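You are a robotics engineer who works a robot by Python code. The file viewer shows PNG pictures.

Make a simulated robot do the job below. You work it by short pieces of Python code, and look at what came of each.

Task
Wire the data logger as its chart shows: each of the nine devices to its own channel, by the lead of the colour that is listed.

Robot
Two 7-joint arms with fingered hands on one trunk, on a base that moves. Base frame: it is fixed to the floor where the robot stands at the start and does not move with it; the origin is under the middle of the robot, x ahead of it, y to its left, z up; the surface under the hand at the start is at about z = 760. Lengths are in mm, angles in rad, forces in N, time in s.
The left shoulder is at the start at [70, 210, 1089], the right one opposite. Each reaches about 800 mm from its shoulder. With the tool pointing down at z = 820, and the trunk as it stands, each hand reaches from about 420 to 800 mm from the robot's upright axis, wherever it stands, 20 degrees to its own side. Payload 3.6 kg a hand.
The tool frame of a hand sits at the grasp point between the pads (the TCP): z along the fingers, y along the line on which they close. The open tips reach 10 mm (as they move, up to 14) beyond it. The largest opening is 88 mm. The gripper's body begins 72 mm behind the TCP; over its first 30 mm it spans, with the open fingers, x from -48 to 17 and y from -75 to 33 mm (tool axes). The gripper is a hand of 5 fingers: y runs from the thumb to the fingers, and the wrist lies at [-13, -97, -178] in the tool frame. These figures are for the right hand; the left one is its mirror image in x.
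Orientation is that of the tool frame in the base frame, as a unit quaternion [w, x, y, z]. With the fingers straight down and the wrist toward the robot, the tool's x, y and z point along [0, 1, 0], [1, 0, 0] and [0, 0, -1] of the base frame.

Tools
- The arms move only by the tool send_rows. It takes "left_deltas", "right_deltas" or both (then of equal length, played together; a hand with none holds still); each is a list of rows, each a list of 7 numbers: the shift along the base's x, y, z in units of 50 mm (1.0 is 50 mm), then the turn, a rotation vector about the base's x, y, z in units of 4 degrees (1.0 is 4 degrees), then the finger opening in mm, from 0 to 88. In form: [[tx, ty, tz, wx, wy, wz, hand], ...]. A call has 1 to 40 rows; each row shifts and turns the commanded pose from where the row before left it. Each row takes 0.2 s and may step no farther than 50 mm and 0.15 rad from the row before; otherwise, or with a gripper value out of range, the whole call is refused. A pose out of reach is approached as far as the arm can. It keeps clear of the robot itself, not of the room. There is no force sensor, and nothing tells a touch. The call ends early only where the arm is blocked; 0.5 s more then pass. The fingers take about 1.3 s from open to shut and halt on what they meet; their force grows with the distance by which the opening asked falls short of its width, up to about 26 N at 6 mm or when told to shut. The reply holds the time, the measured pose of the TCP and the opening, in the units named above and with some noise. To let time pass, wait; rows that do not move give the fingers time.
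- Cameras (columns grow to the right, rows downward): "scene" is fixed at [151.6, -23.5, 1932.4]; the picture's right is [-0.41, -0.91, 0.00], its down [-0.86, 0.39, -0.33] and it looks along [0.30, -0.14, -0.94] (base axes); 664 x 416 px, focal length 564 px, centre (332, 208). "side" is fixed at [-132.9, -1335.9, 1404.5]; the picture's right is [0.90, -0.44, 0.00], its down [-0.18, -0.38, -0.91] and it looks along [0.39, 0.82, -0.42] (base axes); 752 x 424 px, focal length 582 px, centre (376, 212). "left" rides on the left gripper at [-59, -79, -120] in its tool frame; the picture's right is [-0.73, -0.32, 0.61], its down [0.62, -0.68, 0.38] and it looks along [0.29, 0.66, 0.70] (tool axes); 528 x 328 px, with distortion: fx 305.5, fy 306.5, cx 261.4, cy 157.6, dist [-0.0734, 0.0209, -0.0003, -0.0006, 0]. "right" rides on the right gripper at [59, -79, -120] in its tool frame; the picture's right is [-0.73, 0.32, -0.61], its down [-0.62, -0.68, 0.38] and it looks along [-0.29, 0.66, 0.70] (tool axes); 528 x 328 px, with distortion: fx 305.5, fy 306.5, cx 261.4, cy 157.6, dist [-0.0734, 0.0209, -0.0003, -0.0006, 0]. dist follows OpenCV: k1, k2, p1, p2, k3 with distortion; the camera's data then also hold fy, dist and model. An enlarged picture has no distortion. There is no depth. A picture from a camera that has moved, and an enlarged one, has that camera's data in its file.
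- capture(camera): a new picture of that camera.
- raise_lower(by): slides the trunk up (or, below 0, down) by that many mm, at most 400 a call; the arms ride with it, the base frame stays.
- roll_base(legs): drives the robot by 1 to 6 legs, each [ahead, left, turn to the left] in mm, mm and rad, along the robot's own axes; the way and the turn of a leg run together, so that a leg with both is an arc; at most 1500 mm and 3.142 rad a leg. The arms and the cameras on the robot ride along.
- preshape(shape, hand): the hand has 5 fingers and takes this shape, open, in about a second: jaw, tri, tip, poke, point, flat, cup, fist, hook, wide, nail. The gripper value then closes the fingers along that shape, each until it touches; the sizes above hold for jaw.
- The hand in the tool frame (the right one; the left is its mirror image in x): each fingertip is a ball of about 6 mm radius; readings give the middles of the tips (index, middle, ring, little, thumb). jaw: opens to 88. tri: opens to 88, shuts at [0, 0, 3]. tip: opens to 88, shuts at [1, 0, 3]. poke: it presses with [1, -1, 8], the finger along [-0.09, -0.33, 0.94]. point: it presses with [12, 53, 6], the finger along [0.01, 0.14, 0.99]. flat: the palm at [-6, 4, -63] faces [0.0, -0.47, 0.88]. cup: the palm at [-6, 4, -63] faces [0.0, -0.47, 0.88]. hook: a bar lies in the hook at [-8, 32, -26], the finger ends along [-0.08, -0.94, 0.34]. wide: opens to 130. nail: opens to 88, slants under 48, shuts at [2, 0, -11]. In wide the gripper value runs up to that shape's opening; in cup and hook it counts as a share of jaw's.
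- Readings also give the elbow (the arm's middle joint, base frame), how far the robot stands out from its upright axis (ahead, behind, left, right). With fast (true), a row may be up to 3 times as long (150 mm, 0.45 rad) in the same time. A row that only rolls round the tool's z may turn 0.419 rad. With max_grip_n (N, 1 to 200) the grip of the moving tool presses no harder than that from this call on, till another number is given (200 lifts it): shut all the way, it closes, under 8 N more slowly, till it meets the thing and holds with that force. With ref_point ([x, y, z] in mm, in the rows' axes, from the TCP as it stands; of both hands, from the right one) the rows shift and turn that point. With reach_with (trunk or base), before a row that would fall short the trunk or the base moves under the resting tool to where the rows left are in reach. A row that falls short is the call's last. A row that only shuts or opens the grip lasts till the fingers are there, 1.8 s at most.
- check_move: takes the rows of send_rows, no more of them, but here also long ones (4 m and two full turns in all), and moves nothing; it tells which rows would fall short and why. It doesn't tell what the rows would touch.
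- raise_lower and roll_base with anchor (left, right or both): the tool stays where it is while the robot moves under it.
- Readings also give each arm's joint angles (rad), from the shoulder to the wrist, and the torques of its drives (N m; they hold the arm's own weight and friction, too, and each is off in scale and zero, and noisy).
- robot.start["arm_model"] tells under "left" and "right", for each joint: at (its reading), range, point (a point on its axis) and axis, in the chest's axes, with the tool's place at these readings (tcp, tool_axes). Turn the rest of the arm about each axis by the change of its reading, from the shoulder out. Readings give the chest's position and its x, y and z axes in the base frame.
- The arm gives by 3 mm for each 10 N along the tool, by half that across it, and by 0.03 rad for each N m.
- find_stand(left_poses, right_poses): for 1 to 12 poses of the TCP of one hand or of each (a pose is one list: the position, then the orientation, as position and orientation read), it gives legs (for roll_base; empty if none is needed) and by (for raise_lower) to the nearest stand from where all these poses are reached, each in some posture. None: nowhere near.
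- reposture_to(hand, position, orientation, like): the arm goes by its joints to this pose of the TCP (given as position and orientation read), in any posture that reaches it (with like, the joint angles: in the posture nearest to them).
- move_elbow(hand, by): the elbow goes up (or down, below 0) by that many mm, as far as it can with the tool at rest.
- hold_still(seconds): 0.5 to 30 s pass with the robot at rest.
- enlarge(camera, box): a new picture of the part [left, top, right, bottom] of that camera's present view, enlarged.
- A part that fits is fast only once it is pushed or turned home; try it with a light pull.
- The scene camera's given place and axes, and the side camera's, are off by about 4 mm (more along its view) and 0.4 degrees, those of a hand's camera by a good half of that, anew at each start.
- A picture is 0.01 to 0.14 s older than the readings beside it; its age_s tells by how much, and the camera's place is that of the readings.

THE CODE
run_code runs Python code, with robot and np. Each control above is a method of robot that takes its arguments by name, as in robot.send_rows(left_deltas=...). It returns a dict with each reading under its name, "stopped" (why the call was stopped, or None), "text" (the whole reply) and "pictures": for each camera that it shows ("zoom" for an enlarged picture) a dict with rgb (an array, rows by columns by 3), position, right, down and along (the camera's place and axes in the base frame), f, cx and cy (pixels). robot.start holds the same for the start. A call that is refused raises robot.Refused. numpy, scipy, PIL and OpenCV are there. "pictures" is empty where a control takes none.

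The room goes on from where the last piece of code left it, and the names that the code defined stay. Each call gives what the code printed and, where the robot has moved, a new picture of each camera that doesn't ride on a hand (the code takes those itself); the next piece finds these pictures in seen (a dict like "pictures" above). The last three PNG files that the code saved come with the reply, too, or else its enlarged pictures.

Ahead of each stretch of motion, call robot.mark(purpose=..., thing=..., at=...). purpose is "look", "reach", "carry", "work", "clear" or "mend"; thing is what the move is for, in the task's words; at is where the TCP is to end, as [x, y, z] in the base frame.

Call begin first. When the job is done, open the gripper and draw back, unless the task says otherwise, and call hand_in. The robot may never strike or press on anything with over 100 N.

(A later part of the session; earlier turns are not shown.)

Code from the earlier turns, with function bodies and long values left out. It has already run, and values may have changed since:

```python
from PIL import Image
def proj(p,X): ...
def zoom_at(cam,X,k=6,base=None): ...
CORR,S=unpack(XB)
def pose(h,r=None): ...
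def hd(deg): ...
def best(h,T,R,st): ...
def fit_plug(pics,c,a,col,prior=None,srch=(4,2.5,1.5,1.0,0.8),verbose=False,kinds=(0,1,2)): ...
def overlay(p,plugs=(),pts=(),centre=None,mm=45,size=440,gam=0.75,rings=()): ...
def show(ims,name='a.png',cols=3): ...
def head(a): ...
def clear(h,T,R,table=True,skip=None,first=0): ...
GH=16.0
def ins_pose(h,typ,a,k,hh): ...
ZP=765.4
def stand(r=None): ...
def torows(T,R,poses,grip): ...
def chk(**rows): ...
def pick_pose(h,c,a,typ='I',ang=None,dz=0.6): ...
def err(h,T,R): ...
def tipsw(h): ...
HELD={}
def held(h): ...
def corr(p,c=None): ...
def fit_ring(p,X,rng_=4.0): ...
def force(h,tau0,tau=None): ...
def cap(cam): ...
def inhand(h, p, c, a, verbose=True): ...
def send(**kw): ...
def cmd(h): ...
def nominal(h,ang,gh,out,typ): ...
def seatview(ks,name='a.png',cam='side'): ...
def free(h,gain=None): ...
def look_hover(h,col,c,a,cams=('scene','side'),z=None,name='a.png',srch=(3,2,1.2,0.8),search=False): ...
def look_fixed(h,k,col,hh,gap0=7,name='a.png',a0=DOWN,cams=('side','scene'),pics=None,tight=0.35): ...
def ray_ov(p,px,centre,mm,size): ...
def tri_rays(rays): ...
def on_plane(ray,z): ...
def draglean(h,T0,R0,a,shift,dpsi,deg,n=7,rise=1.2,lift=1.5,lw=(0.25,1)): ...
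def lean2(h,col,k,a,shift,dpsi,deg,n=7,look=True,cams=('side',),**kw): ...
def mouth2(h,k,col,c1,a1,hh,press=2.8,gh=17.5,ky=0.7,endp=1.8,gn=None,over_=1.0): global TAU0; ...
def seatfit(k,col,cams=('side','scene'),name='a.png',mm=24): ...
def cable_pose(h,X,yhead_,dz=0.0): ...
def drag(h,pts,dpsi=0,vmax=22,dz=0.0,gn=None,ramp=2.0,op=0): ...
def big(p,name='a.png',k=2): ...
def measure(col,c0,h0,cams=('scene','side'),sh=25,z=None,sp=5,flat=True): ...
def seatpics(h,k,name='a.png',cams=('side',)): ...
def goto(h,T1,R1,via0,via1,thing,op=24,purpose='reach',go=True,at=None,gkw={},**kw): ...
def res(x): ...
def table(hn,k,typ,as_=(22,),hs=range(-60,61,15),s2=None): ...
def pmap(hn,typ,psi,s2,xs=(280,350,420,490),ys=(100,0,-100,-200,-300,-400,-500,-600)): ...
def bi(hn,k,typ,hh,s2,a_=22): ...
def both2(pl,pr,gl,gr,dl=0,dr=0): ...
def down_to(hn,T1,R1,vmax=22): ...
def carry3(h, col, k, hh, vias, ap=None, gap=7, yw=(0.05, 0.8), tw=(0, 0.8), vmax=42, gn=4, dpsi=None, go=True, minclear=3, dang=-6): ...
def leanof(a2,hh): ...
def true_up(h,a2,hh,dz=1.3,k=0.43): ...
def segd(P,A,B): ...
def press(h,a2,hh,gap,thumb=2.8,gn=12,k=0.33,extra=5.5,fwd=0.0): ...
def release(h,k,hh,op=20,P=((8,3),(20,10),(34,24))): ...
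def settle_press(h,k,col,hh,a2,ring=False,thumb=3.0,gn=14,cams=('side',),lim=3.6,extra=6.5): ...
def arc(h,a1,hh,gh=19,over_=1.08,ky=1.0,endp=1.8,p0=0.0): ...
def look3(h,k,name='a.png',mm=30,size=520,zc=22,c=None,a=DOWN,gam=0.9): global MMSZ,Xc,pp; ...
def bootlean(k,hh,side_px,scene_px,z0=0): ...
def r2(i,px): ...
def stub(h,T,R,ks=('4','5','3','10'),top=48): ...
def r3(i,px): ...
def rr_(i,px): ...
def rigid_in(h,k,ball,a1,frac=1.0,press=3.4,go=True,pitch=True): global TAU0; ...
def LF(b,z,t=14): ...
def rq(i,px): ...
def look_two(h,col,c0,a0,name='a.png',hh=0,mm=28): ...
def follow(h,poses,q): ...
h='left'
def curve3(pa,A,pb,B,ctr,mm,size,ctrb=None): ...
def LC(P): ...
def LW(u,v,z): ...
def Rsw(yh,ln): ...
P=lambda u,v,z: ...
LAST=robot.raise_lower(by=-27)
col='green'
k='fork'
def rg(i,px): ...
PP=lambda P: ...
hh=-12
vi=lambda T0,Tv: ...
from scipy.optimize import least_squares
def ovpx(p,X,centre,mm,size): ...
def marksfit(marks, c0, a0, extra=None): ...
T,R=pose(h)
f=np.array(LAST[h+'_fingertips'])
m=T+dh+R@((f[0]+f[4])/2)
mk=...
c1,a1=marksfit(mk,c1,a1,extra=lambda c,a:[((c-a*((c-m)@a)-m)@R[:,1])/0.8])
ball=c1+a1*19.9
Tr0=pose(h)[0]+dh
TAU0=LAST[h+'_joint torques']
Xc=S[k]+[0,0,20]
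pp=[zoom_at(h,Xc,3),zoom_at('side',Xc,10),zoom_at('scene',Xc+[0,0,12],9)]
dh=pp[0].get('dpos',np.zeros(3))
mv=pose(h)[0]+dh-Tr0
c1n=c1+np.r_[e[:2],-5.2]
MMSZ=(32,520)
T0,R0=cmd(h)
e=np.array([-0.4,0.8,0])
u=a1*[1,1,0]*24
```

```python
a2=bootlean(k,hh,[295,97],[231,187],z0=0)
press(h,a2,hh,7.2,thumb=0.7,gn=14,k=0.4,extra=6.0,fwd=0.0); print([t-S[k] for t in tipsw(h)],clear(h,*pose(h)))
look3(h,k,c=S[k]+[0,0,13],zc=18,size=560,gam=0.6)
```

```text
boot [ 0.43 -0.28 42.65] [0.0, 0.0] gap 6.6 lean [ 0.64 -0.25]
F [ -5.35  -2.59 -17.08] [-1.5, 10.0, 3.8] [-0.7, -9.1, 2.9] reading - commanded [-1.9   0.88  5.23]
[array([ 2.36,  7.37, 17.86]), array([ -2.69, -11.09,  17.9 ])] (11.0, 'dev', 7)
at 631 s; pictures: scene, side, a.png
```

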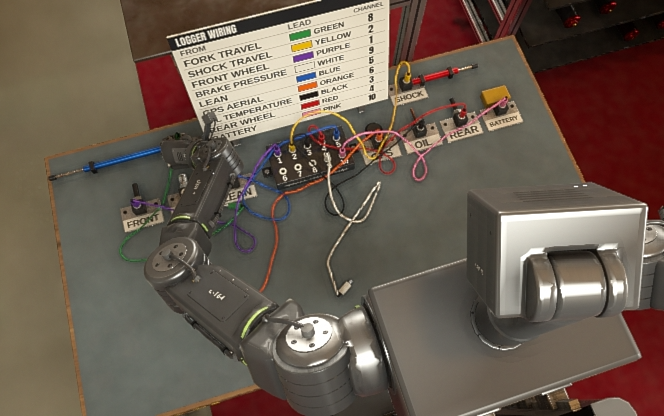

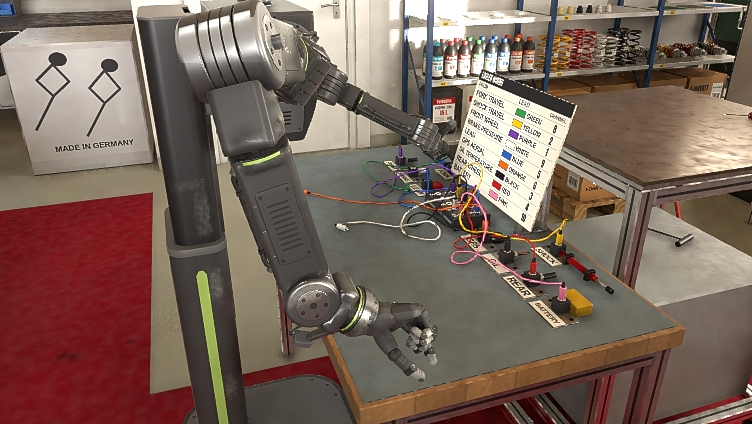

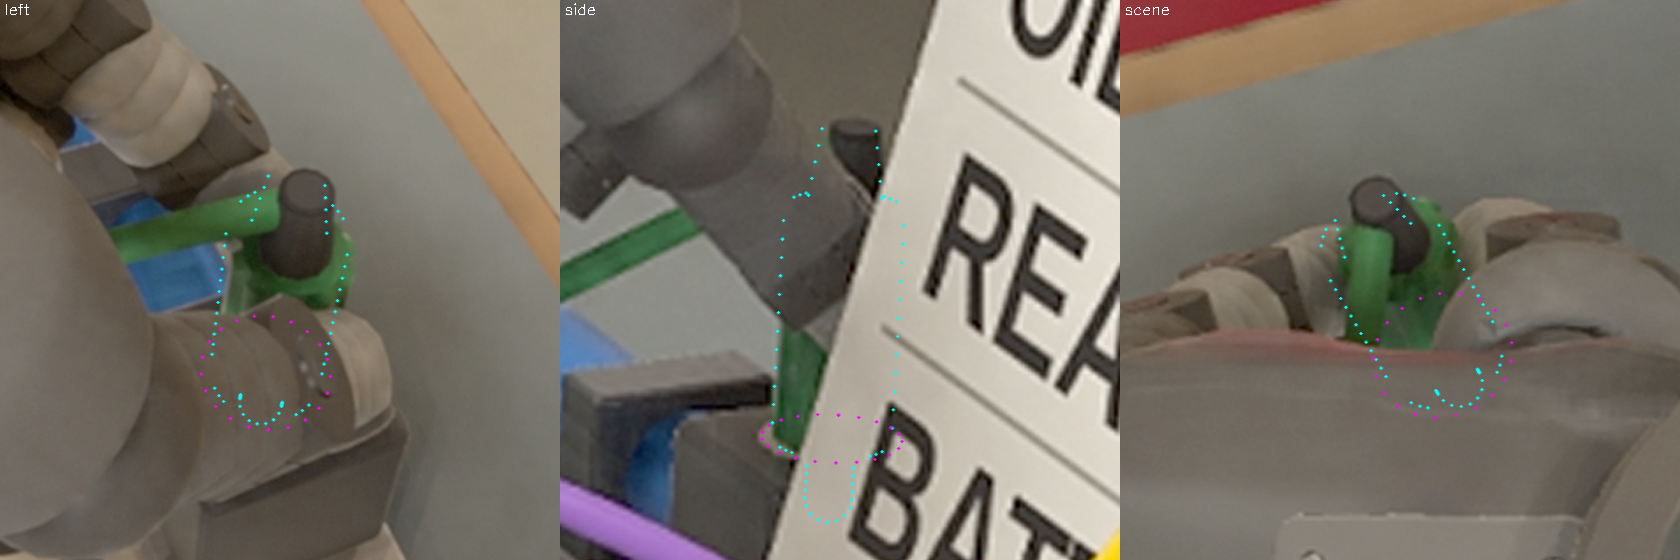

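```python
release(h,k,hh,op=20,P=((3,7),(12,24),(28,52),(50,85)))
seatview(['fork','front','lean'],'a.png')
X=np.array([620,80,775.]); p7=[zoom_at('side',X,4),zoom_at('scene',X,2.6)]; show([overlay(p,[],centre=X,mm=190,size=760,gam=0.7) for p in p7],'b.png'); big(cap('left'),'c.png',2)
```

```text
[11.5, 11.5, 15.7, 22.9, 33.3, 52.1]
reading - commanded [0.11 0.5  0.1 ] [ 0.2   0.44 -0.03]
at 633 s; pictures: scene, side, a.png, b.png, c.png
```

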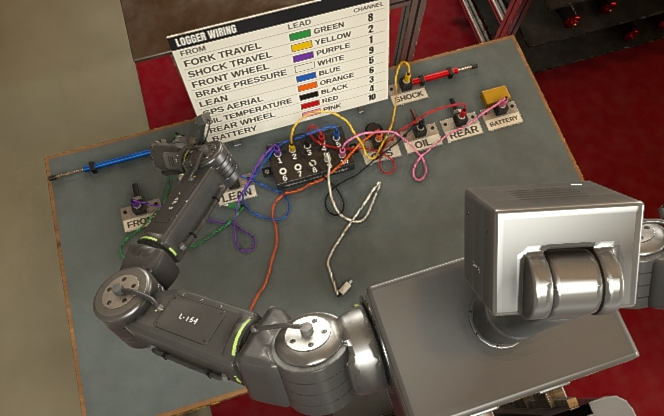

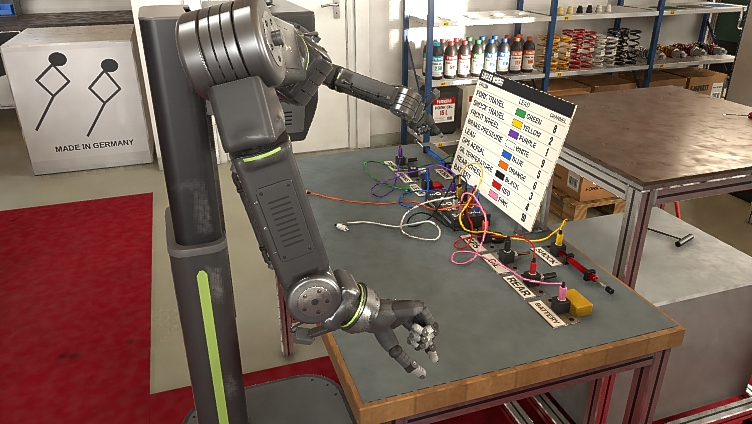

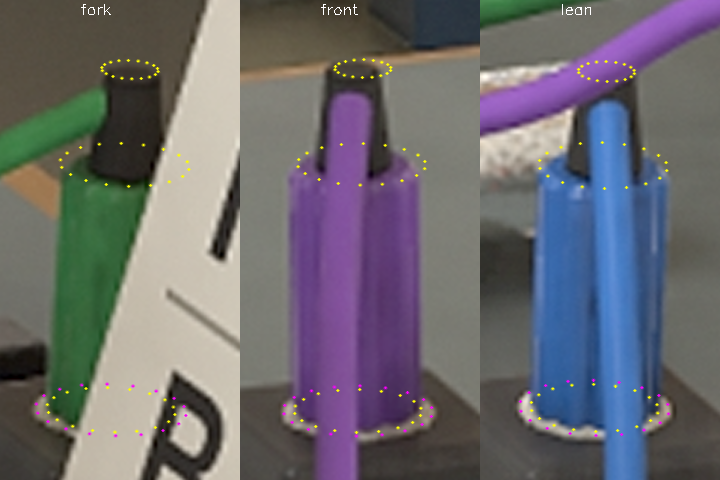

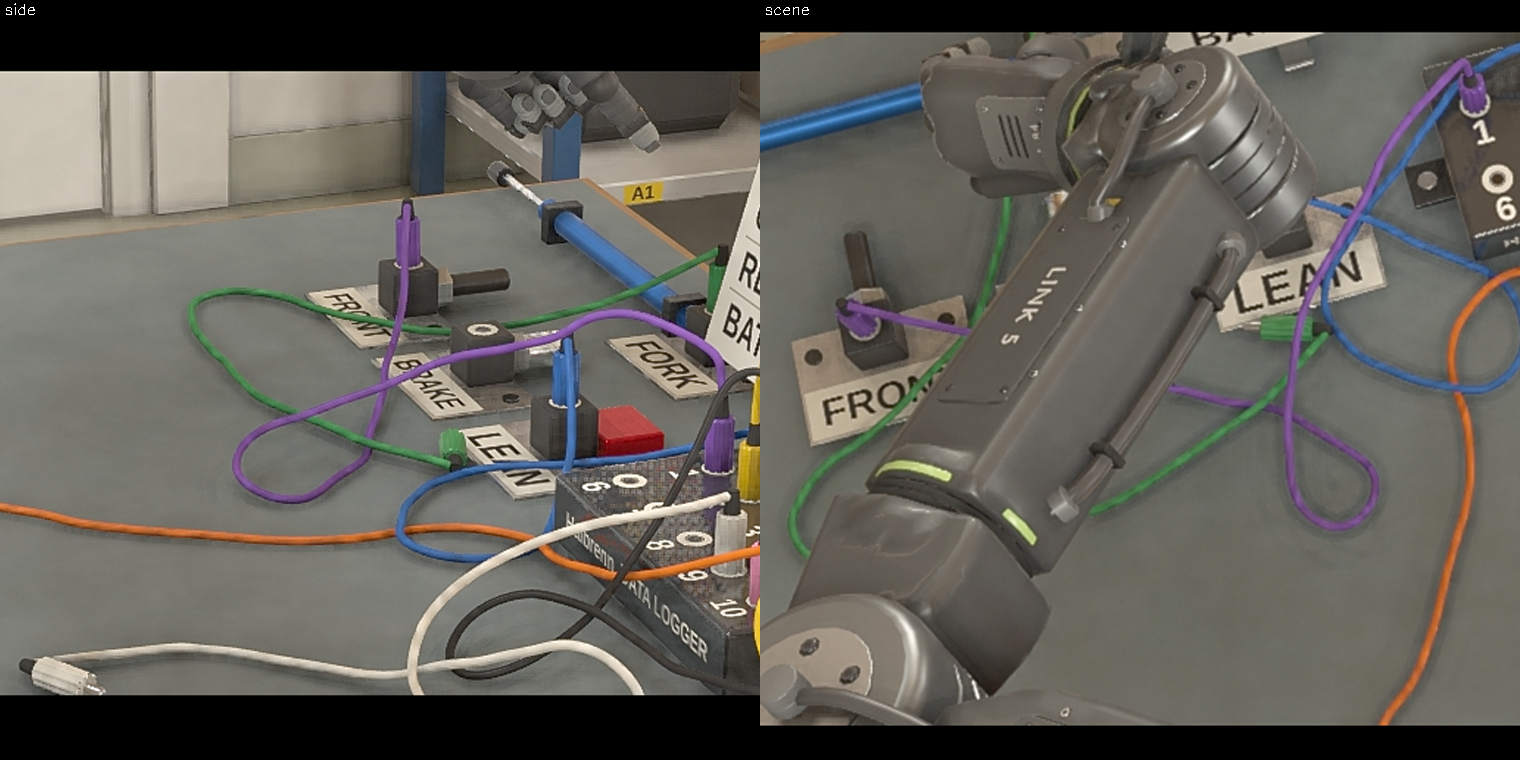

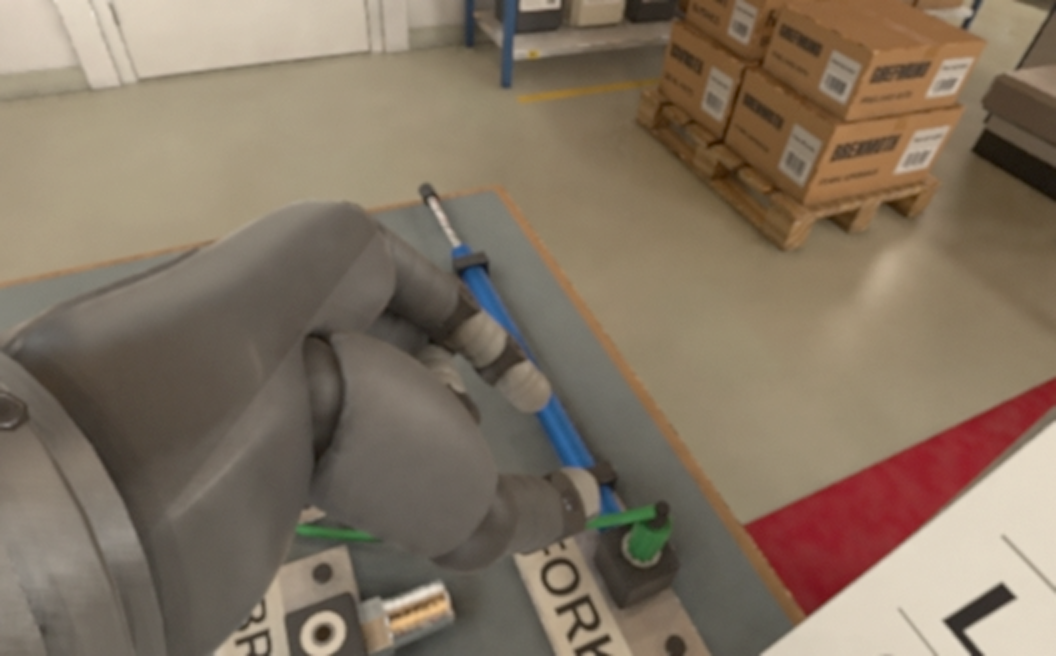

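```python
k='8'; cB,aB,ims=measure('green',np.array([619,-1,ZP]),67,cams=('scene',),sh=10,sp=2); cB[2]=ZP
table(h,k,'L',(26,30,35,40),range(-60,-14,10))
for X_,e in curve3(p7[1],[(528,440),(535,350),(560,280),(600,215),(630,150),(690,70)],p7[0],[(238,460),(260,432),(330,405),(400,378),(480,350),(560,330),(610,313),(660,322),(712,350),(722,390)],np.array([620,80,775.]),190,760): print(X_.round(0),e,end='; ')
Tg,Rg=pick_pose(h,cB,aB,'L',0.01,dz=-1.5); Tg=Tg-aB*(19-GH); print('\npick',clear(h,Tg,Rg,table=False))
for shift,dpsi in (((0,0),0),((-12,12),0),((-20,14),-15)):
    lp=draglean(h,Tg,Rg,aB,shift,dpsi,38,n=6,rise=0.6,lift=0.2,lw=(0.1,1)); print(shift,dpsi,[clear(h,*p,table=False)[:2] for p in lp[1::2]],clear(h,*lp[-1]),round(float(best(h,*lp[-1],stand())),2))
```

```text
green [619.44   3.44 766.49] 63.5 [37]
left 8 L 26 [(-60, 0.78, -6), (-50, 0.66, -6), (-40, 0.64, -4), (-30, 0.5, 3), (-20, 0.38, 5)]
left 8 L 30 [(-60, 0.76, -6), (-50, 0.73, -6), (-40, 0.6, -3), (-30, 0.47, 6), (-20, 0.34, 7)]
left 8 L 35 [(-60, 0.73, -2), (-50, 0.67, -2), (-40, 0.55, 0), (-30, 0.44, 7), (-20, 0.32, 7)]
left 8 L 40 [(-60, 0.7, 2), (-50, 0.59, 3), (-40, 0.49, 4), (-30, 0.38, 10), (-20, 0.26, 6)]
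[555.  23. 791.] 0.28; [591.   3. 809.] 0.29; [613. -21. 825.] 0.16; [630. -51. 841.] 0.05; [649. -76. 855.] 0.07; [ 679. -119.  851.] 0.01; 
pick (8.3, 'dev', 19)
(0, 0) 0 [(9.7, 'dev'), (13.3, 'dev'), (14.8, 'dev')] (-0.8, 'table', 0) 0.51
(-12, 12) 0 [(14.3, 'dev'), (22.4, 'dev'), (25.8, 'dev')] (-0.8, 'table', 0) 0.53
(-20, 14) -15 [(16.8, 'dev'), (32.0, 'plug lean'), (38.3, 'plug lean')] (-0.8, 'table', 0) 0.61
at 633 s; pictures: 2101_zoom.png
```

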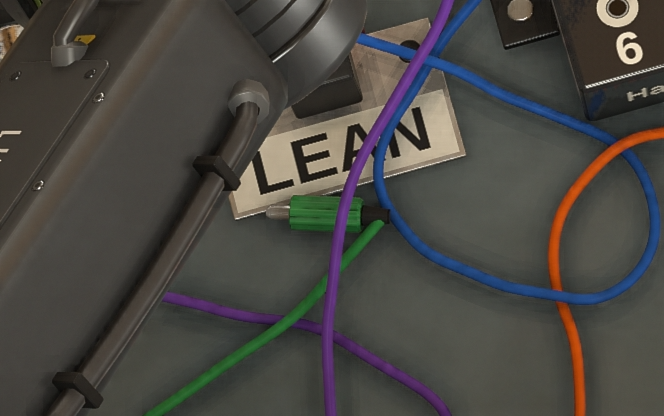

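```python
Tg,Rg=pick_pose(h,cB,aB,'L',0.01); Th=Tg+aB*16+[0,0,30]
ok=goto(h,Th,Rg,(-40,10,30),(5,25,60),'green plug',op=17,at=Tg.round(0),wmax=0.145,tries=[(0,0,0)]); free(h)
ch,ah,cw,aw=look_hover(h,col,cB,aB,cams=('side',),search=False)
pb=zoom_at(h,cB,3); Image.fromarray(overlay(pb,[(ch,ah)],pts=tipsw(h),centre=cB,mm=45,size=720,gam=0.7)).save('b.png')
```

```text
left rows 17 dp (0.34, 2.52) clear (15.0, 'plug lean', 4, 14) (0, 0, 0) (0, 1)
every row is in reach
left t=637.7 pos err [-3.82 -1.37 -0.65] rot err deg [-0.19  0.3   0.14] open 16.8 q [ 1.    1.16 -1.67  1.76  0.68 -0.46  0.77] m=0.75 chest z 1223.7
reading - commanded [-3.82 -1.37 -0.65] [-0.19  0.3   0.14]
hand [620.31   3.12 766.48] 64.6 [26] moved [ 0.87 -0.32 -0.  ]
fixed [619.11   3.49 766.46] 64.8 [30]
at 638 s; pictures: scene, side, a.png, b.png
```

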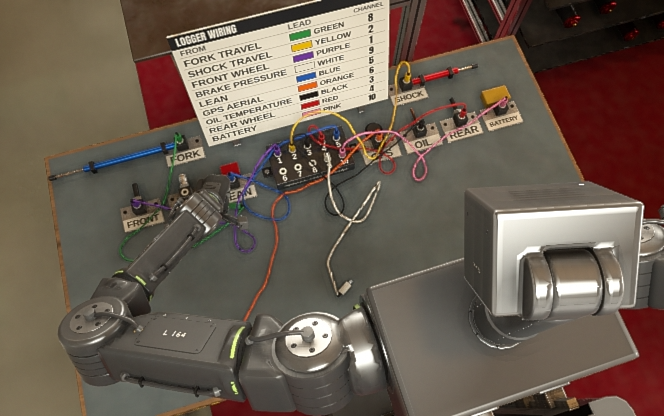

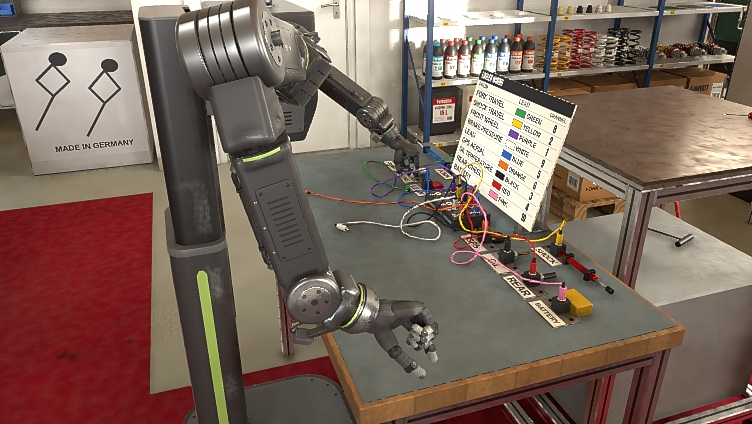

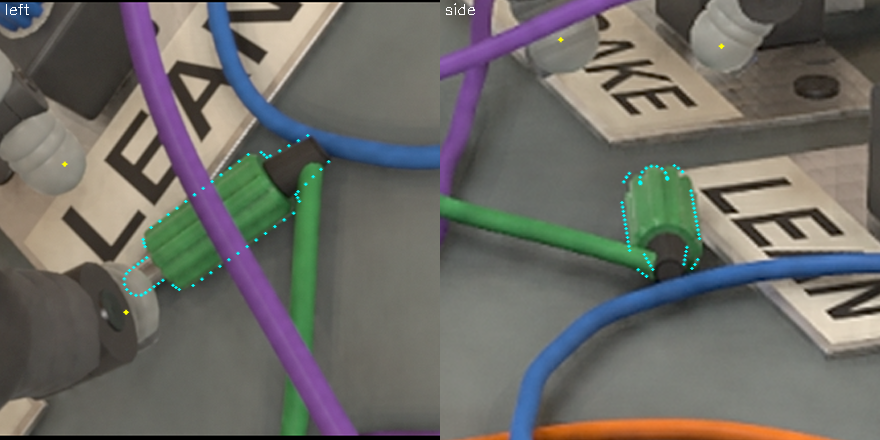

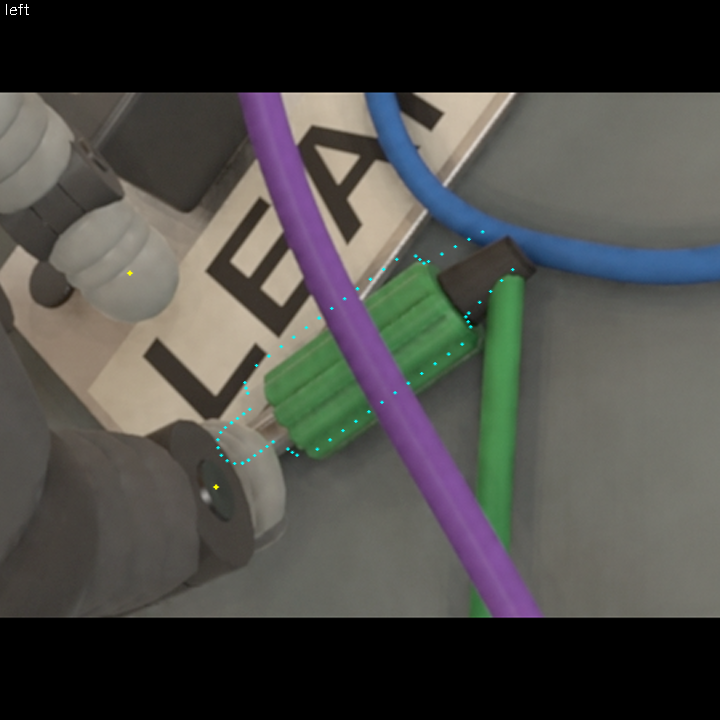

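```python
a=hd(64.3); c=np.array([620.7,3.2,ZP]); Tg,Rg=pick_pose(h,c,a,'L',0.01,dz=-1.4); Tg=Tg-a*(17.3-GH)+Rg[:,1]*1.1; T0,R0=cmd(h)
ps=[(Tg+a*13+[0,0,22],Rg),(Tg+a*7+[0,0,11],Rg),(Tg+a*2.5+[0,0,3.5],Rg),(Tg,Rg)]
TAU0=LAST[h+'_joint torques']; send(**{h+'_deltas':torows(T0,R0,ps,16.5)},max_grip_n=4); err(h,Tg,Rg); print('F',force(h,TAU0),[t.round(1) for t in tipsw(h)])
pg=[zoom_at(h,cB,3.2),zoom_at('side',cB,10)]
show([overlay(p,[(cB,aB)],pts=tipsw(h),centre=cB,mm=30,size=560,gam=0.65) for p in pg],'a.png')
```

```text
left t=639.1 pos err [1.41 0.25 2.81] rot err deg [ 0.14 -0.44 -0.13] open 16.6 q [ 0.93  1.09 -1.65  1.7   0.52 -0.46  0.91] m=0.81 chest z 1222.8
F [-4.85 -1.51 -7.07] [array([632.1,  -6.1, 768.5]), array([607.1,   6.2, 768.8])]
at 639 s; pictures: scene, side, a.png
```

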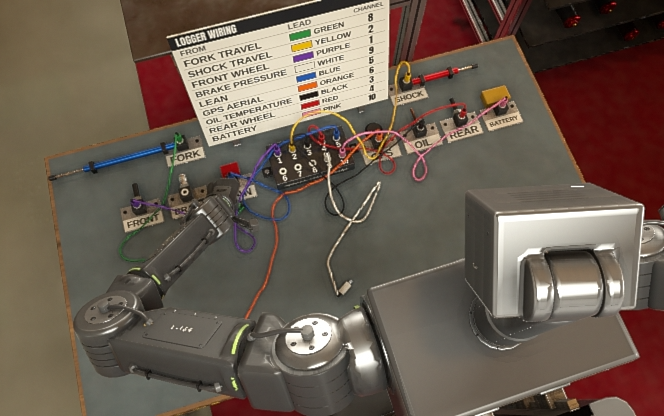

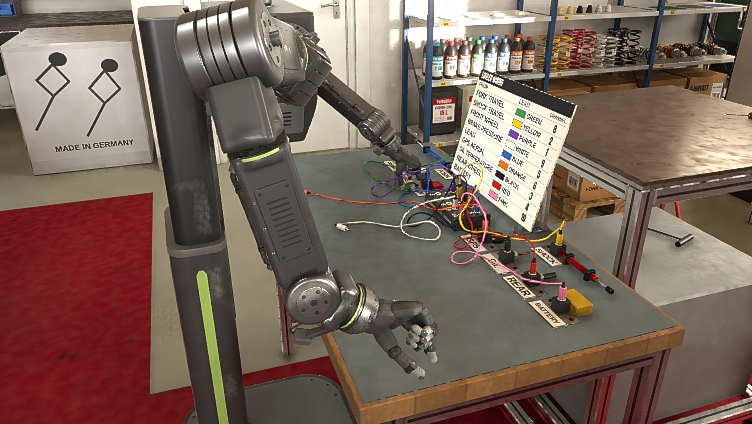

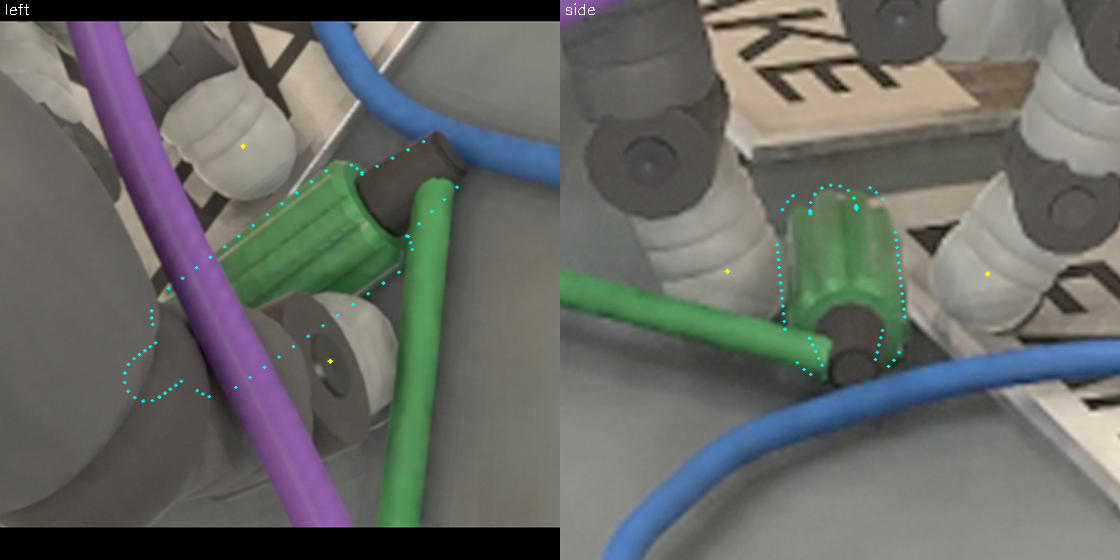

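```python
T0,R0=cmd(h); yv=R0[:,1]*[1,1,0]
robot.mark(purpose='carry',thing='green plug to channel 8',at=(S[k]+[0,0,18]).round(0).tolist())
send(**{h+'_deltas':torows(T0,R0,[(T0-yv*1.5,R0)],16.5)[:0]+[[0,0,0,0,0,0,0]]+torows(T0,R0,[(T0-yv*7+[0,0,0.3],R0),(T0-yv*13+[0,0,-0.8],R0)],0)},max_grip_n=2.2)
print('F',force(h,TAU0),[t.round(1) for t in tipsw(h)],LAST[h+'_fingertips'][0],LAST[h+'_fingertips'][4],pose(h)[0]-cmd(h)[0])
T,R=pose(h); f=np.array(LAST[h+'_fingertips']); m=T+R@((f[0]+f[4])/2); c0=np.r_[(m+a*4)[:2],ZP]
pg=[zoom_at(h,c0,3.2),zoom_at('side',c0,10)]
c2,a2,info=fit_plug(pg,c0,a,'green',prior=lambda c_,a_:[(c_[2]-ZP)/0.5,a_[2]/0.05],srch=(3,2,1.5,1.2,0.8)); print(c2,head(a2),info); ct,at,out,dh3=inhand(h,pg[0],c2,a2); HELD[h]=(ct,at)
show([overlay(p,[(c2,a2)],pts=tipsw(h),centre=c0,mm=30,size=560,gam=0.65) for p in pg],'a.png')
```

```text
F [-5.67  1.46 -4.53] [array([620.6,  -1.8, 766.5]), array([600.5,   7.3, 768.7])] [0.6, 12.0, 4.4] [0.0, -10.0, 2.2] [ 1.53 -1.99  3.21]
[610.96   5.8  766.54] 67.64836121438483 [10, 29]
in hand: outward 2.2, pinch above front 16.6, angle 1.1, tips apart 22.1, reading error [-0.93 -0.22  1.17]
at 640 s; pictures: scene, side, a.png
```

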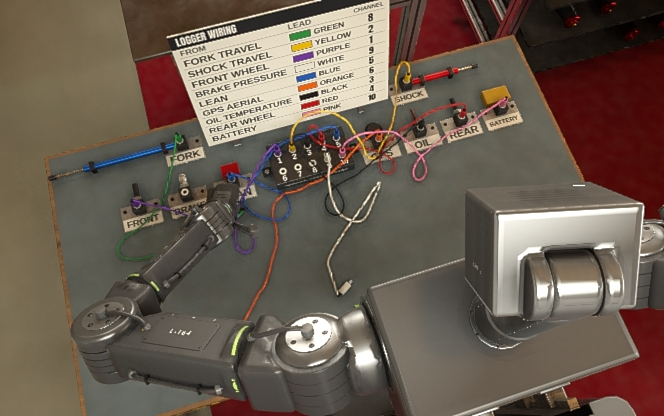

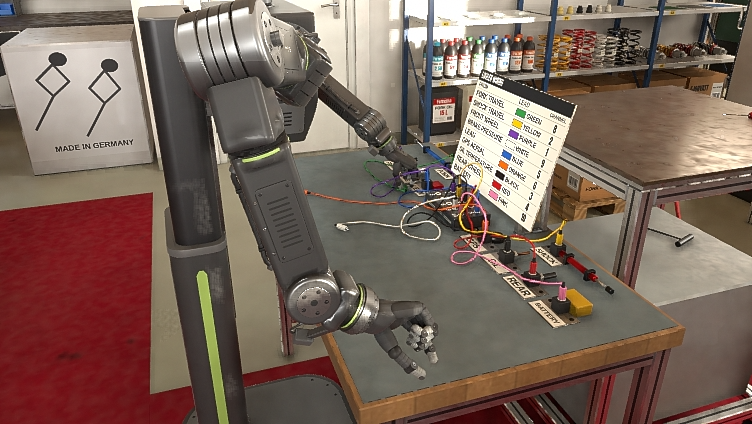

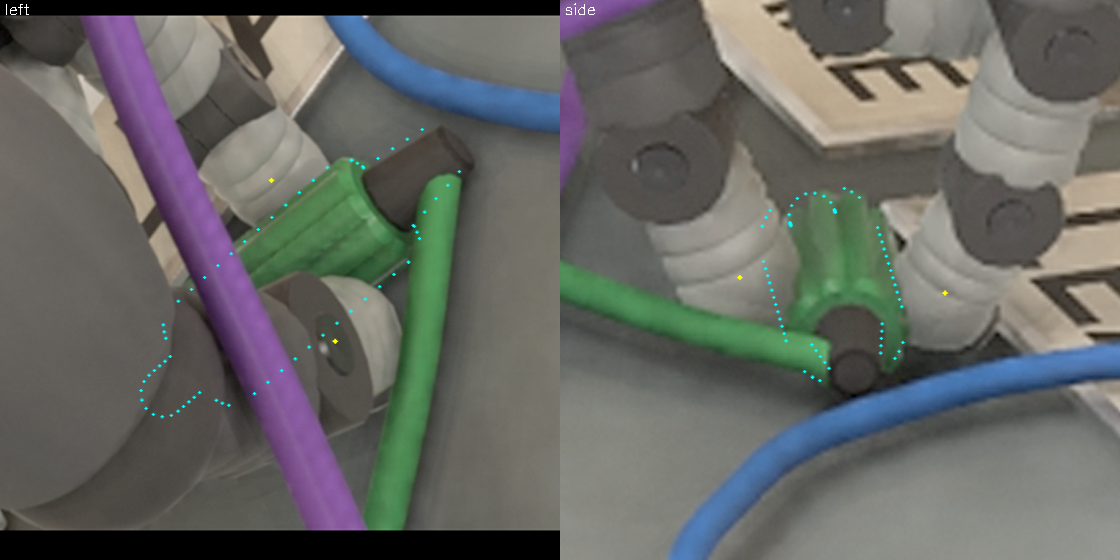

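```python
a=hd(63.5); T0,R0=cmd(h); lp=draglean(h,T0,R0,a,tuple(a[:2]*8+[-3,1]),0,42,n=7,rise=1.2,lift=0.3,lw=(0.0,1)); rows=torows(T0,R0,lp,0); s=chk(**{h+'_deltas':rows}); print(s,clear(h,*lp[-1],table=False),clear(h,*lp[-1]))
if s.endswith('every row is in reach'):
    send(**{h+'_deltas':rows},max_grip_n=3.5); err(h,*lp[-1]); print('F',force(h,TAU0),LAST[h+'_fingertips'][0],LAST[h+'_fingertips'][4])
    nominal(h,34,17,0.5,'L'); c0,a0=held(h); Xc=c0; MMSZ=(30,560); pp=[zoom_at(h,c0,3.2),zoom_at('side',c0,10),zoom_at('scene',c0,8)]
    show([overlay(p,[(c0,a0)],pts=tipsw(h),centre=c0,mm=30,size=560,gam=0.65) for p in pp],'a.png')
```

```text
every row is in reach (22.3, 'dev', 4) (-0.9, 'table', 0)
left t=642.3 pos err [-1.89 -1.14  4.59] rot err deg [-0.55 -0.25 -0.26] open 4.8 q [ 0.76  0.91 -1.65  1.83 -0.2  -1.24  1.01] m=0.17 chest z 1223.9
F [-4.93  1.4   1.4 ] [-1.2, 11.5, 3.7] [0.0, -10.0, 2.2]
at 642 s; pictures: scene, side, a.png
```

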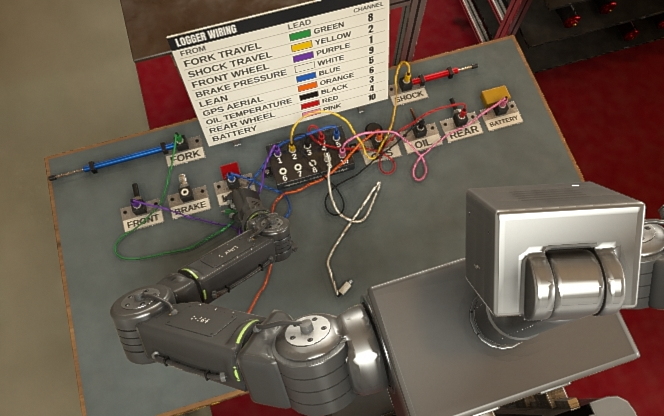

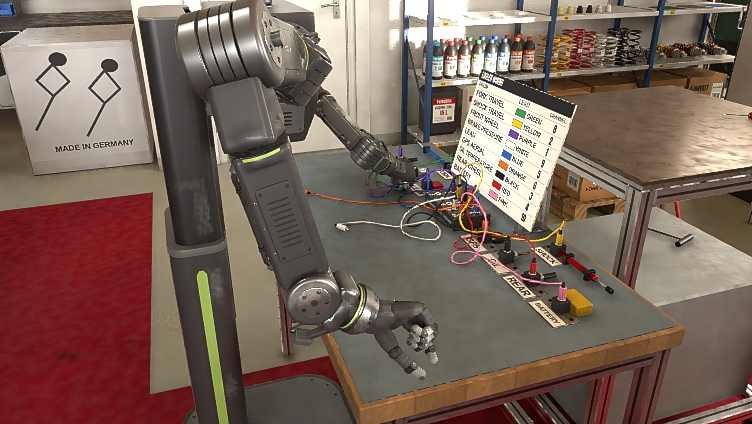

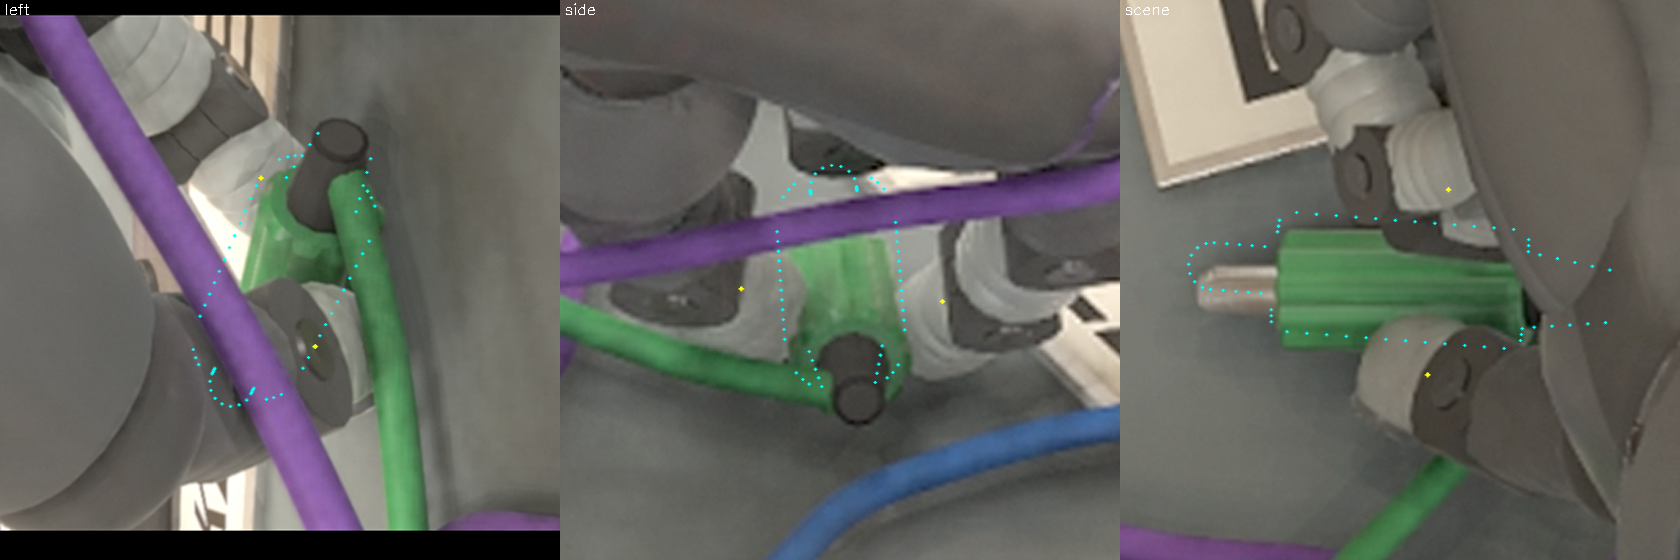

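```python
def marksfit2(marks,c0,a0,extra=None):
    u=np.cross(a0,[0.3,0.2,1.0]); u/=np.linalg.norm(u); v=np.cross(a0,u)
    def pa(x): a=a0+u*x[3]+v*x[4]; return x[:3],a/np.linalg.norm(a)
    def res(x):
        c,a=pa(x); r=list(np.concatenate([(ovpx(pp[i],c+a*s,Xc,*MMSZ)-np.array(px))/sg for i,s,px,sg in marks])); return r+(list(extra(c,a)) if extra else [])
    o=least_squares(res,np.r_[c0,0,0]); print('res',np.round(o.fun,1)); return pa(o.x)
c2,a2=marksfit2([(0,-23,(341,140),8),(1,-23,(298,400),3),(2,19.9,(100,289),3),(2,13,(162,289),3),(1,-13,(291,358),5),(2,-13,(405,289),6)],c0,a0); print(c2,head(a2),np.degrees(np.arcsin(a2[2])))
pp[0]['dpos']=np.zeros(3); q_=corr(pp[0]); dpx=np.array([341,140])-ovpx(pp[0],c2-a2*23,Xc,*MMSZ); pp[0]['dpos']=-(q_['right']*dpx[0]+q_['down']*dpx[1])*60/560; print(pp[0]['dpos'])
ct,at,out,dh3=inhand(h,pp[0],c2,a2); print(at); HELD[h]=(ct,at)
show([overlay(p,[(c2,a2)],centre=Xc,mm=30,size=480,gam=0.65) for p in pp],'a.png')
```

```text
res [ 1.4 -1.3 -0.1 -0.9 -0.5 -0.1  0.3  0.  -0.1  0.4  0.   0.2]
[609.06  14.53 766.39] 65.93834144569564 0.49181399749745414
[-0.09 -1.03 -1.29]
in hand: outward 2.6, pinch above front 18.2, angle 41.1, tips apart 21.6, reading error [-0.1  -1.04 -1.28]
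[ 0.75 -0.04  0.66]
at 642 s; pictures: a.png
```

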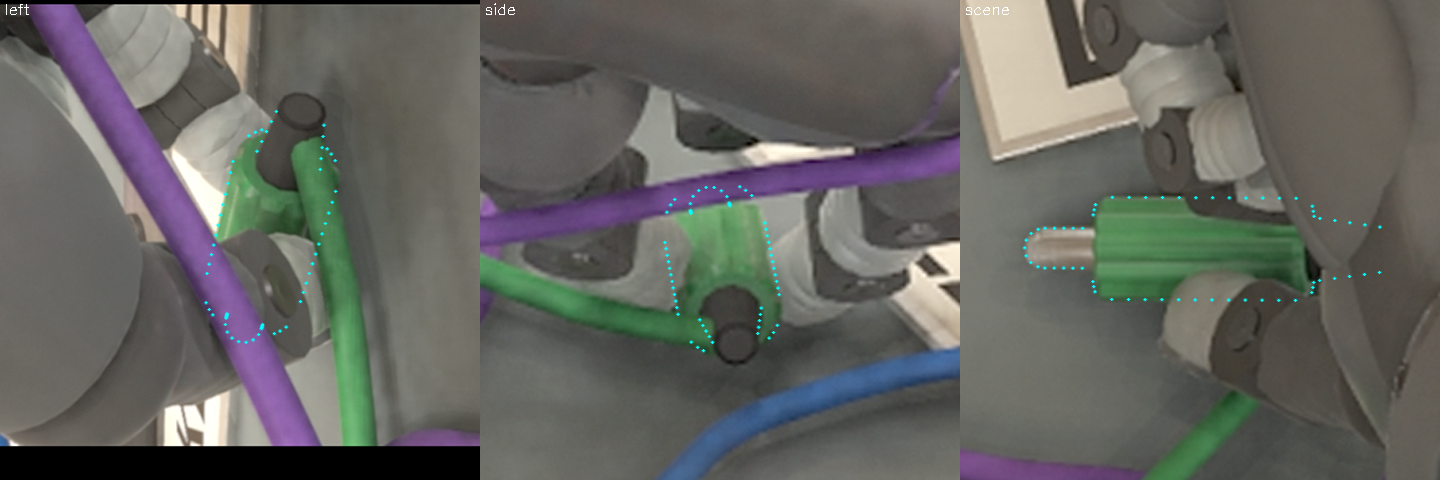

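```python
T0,R0=cmd(h); tb=LAST[h+'_joint torques']; z0=pose(h)[0][2]
send(**{h+'_deltas':torows(T0,R0,[(T0+[0,0,-2.2],R0),(T0+[0,0,-3.4],R0)],0)},max_grip_n=1.8); print('dF',force(h,tb),'dz',pose(h)[0][2]-z0,LAST[h+'_fingertips'][0],LAST[h+'_fingertips'][4],[t.round(1) for t in tipsw(h)])
pp=[zoom_at(h,c0,3.2),zoom_at('side',c0,10),zoom_at('scene',c0,8)]
show([overlay(p,[(c2,a2)],pts=tipsw(h),centre=Xc,mm=30,size=560,gam=0.65) for p in pp],'a.png')
```

```text
dF [ -4.99  -1.18 -14.56] dz -4.599999999999909 [0.2, 11.5, 4.3] [2.5, -9.9, 2.6] [array([618.4,   6.8, 765.4]), array([599.4,  16.7, 767.7])]
at 643 s; pictures: scene, side, a.png
```

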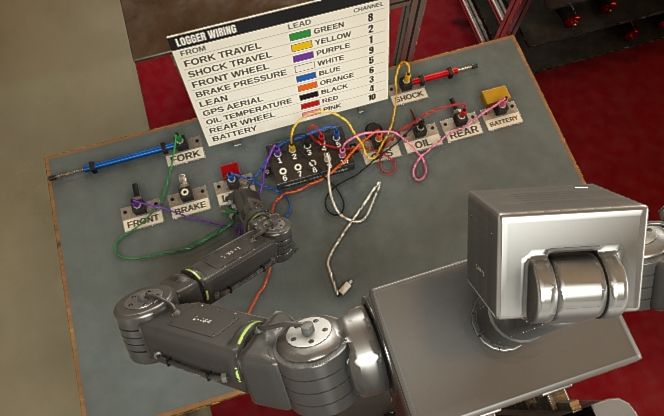

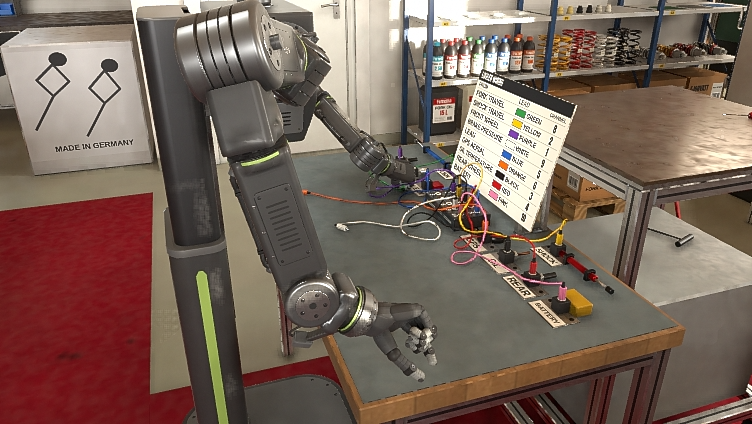

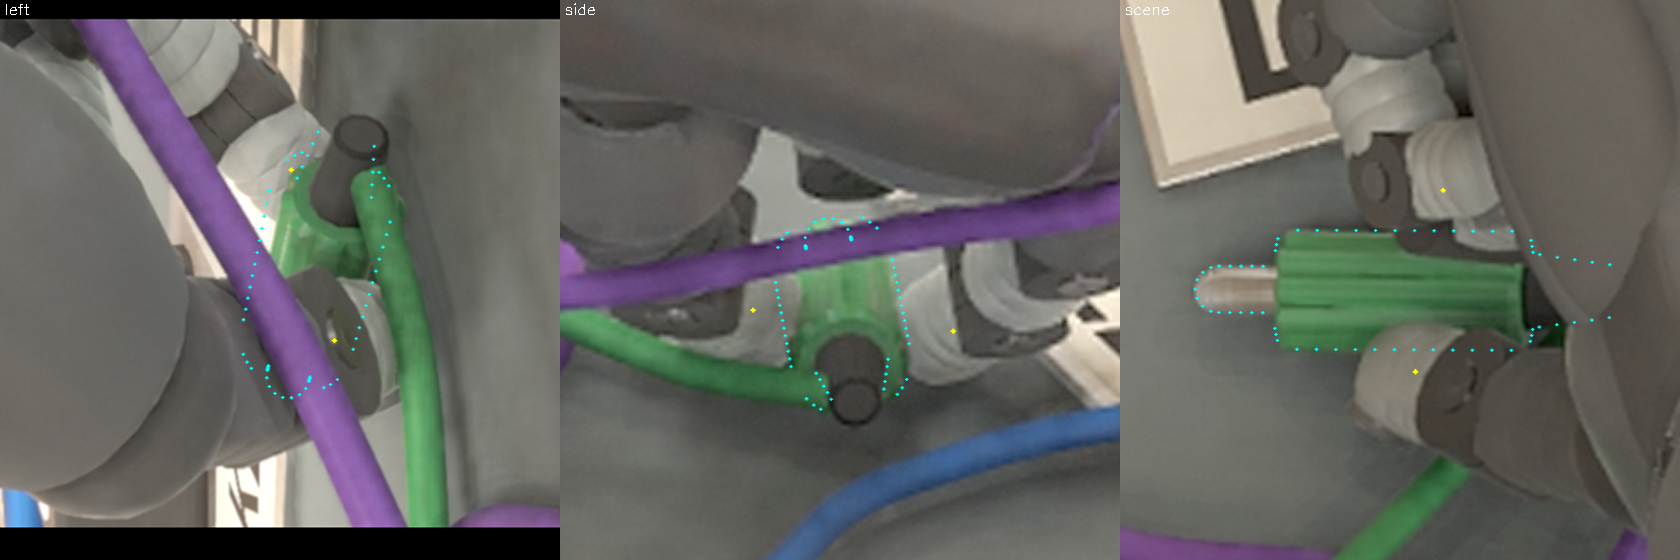

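```python
X5=S['8']+[0,0,22]; p5=[zoom_at('side',X5,6.5),zoom_at('scene',X5,5.5)]
show([overlay(p,[],centre=X5,mm=60,size=640,gam=0.6,rings=[S['8'],S['6']]) for p in p5],'a.png')
```

```text
at 643 s; pictures: a.png
```

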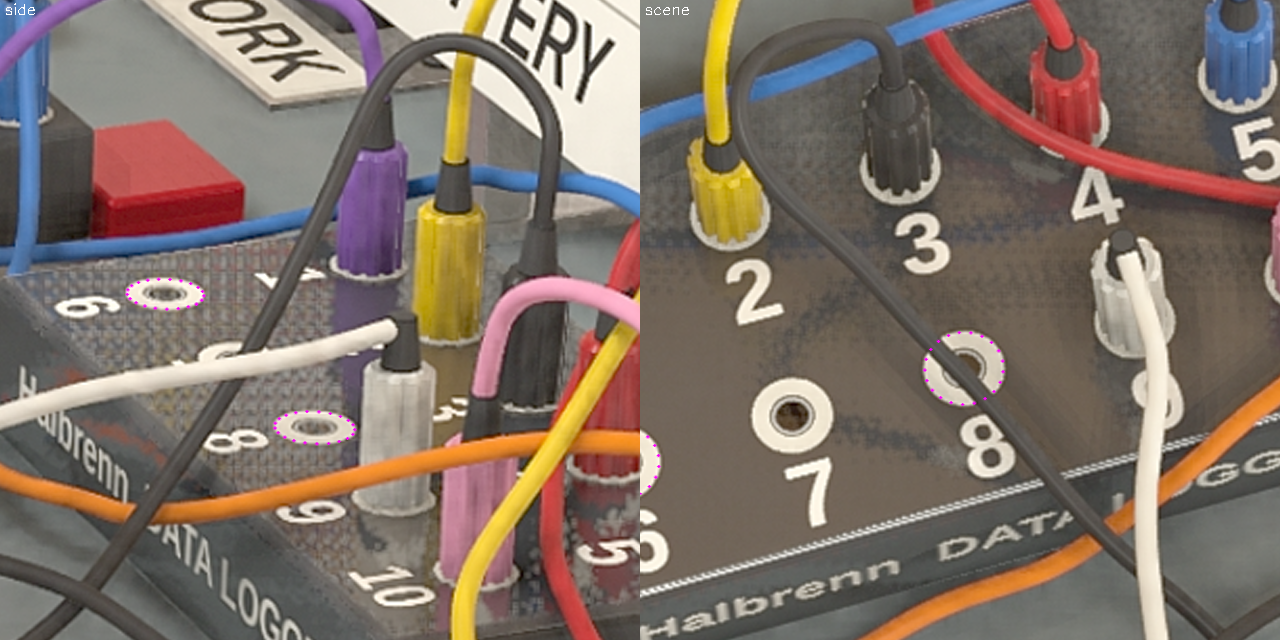

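```python
for X_,e in curve3(p5[1],[(180,30),(102,80),(115,165),(200,255),(270,325),(325,385),(400,465),(470,535),(560,620)],p5[0],[(548,130),(520,70),(450,42),(385,80),(335,185),(280,295),(225,390),(150,505),(85,590),(40,640)],X5,60,640): print((X_-S['8']).round(1),e)
print('white')
for X_,e in curve3(p5[1],[(495,280),(518,360),(512,480),(512,620)],p5[0],[(395,328),(320,350),(200,372),(100,390),(0,415)],X5,60,640): print((X_-S['8']).round(1),e)
print('orange')
for X_,e in curve3(p5[1],[(240,632),(330,590),(440,550),(540,478),(630,400)],p5[0],[(0,470),(60,500),(140,515),(250,500),(400,468),(560,445)],X5,60,640): print((X_-S['8']).round(1),e)
```

```text
[46.9  6.5 61.3] 0.28
[43.4 23.5 61.5] 0.05
[29.6 27.1 54.9] 0.08
[13.4 17.8 39.8] 0.06
[-0.   9.9 28.9] 0.11
[-11.4   4.   19.4] 0.09
[-27.4  -4.1   7.9] 0.06
[-42.3 -11.9  -0.9] 0.23
[-61.8 -21.9 -10.3] 0.02
white
[-10.3 -31.4  32.9] 0.04
[-26.3 -29.   31. ] 0.08
[-46.2 -19.   26.5] 0.06
[-69.6  -8.6  20.9] 0.07
orange
[-35.2  33.3 -21.5] 0.01
[-36.4  14.9 -15.6] 0.05
[-40.5  -6.4  -7.2] 0.1
[-38.8 -27.9   3.3] 0.08
[-35.1 -48.1  13.7] 0.11
at 643 s; pictures: none, as the robot has not moved
```

```python
nominal(h,41,18.2,1.0,'L'); hh=-33
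vi=lambda T0,Tv:[T0+[4,22,150],T0+[-10,-40,190],Tv+[0,5,130],Tv+[7,-7,50]]
ok=carry3(h,col,k,hh,vi,ap=40,dang=-3,gap=8,yw=(0.15,0.8),tw=(0.1,0.75),gn=4.5,vmax=40)
if ok:
    c,a=held(h); Xc=S[k]+[0,0,26]; MMSZ=(34,560); pp=[zoom_at(h,Xc,2.8),zoom_at('side',Xc,9),zoom_at('scene',Xc,8)]
    print(fit_ring(pp[0],S[k],3.0),pp[0].get('dpos'),LAST[h+'_fingertips'][0],LAST[h+'_fingertips'][4]); pp[0].pop('dpos',None)
    show([overlay(p,[(c,a)],centre=Xc,mm=34,size=560,rings=[S[k]],gam=0.6) for p in pp],'a.png')
```

```text
21 (11.4, 'plug 9', 7, 18) left hand would fall short: row 17, 18, 19 (row 17: joint 6, 7 at its end (1 is at the shoulder); short by 7.0 mm and 0.07 rad; another posture of the arm reaches the last pose; with reach_with the robot looks for a place from which the rows are in reach)
at 643 s; pictures: scene, side
```

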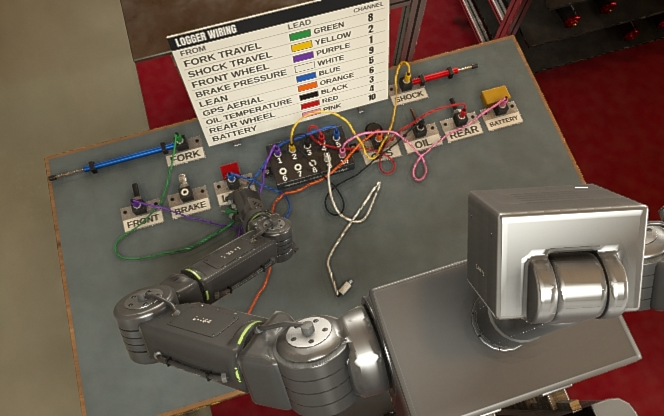

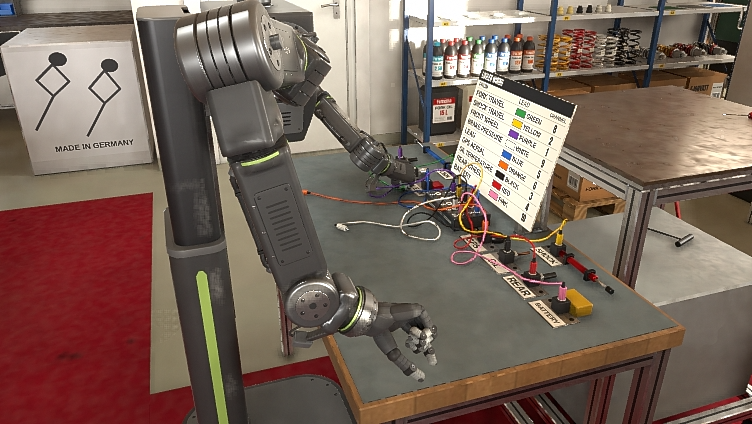

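```python
for hh_,ap_,yw_ in ((-35,40,(0.2,1.0)),(-45,42,(0.2,0.92)),(-52,43,(0.2,0.9))):
    print(hh_,clear(h,*ins_pose(h,'L',ap_,k,hh_)),end=' '); carry3(h,col,k,hh_,vi,ap=ap_,dang=-3,gap=8,yw=yw_,tw=(0.1,0.75),gn=4.5,vmax=40,go=False)
```

```text
-35 (6.9, 'logger', 24) 21 (11.7, 'plug 9', 7, 18) every row is in reach
-45 (4.6, 'logger', 24) 20 (12.5, 'plug 9', 7, 17) every row is in reach
-52 (5.0, 'logger', 25) 20 (13.4, 'plug 9', 7, 17) every row is in reach
at 643 s; pictures: scene, side
```

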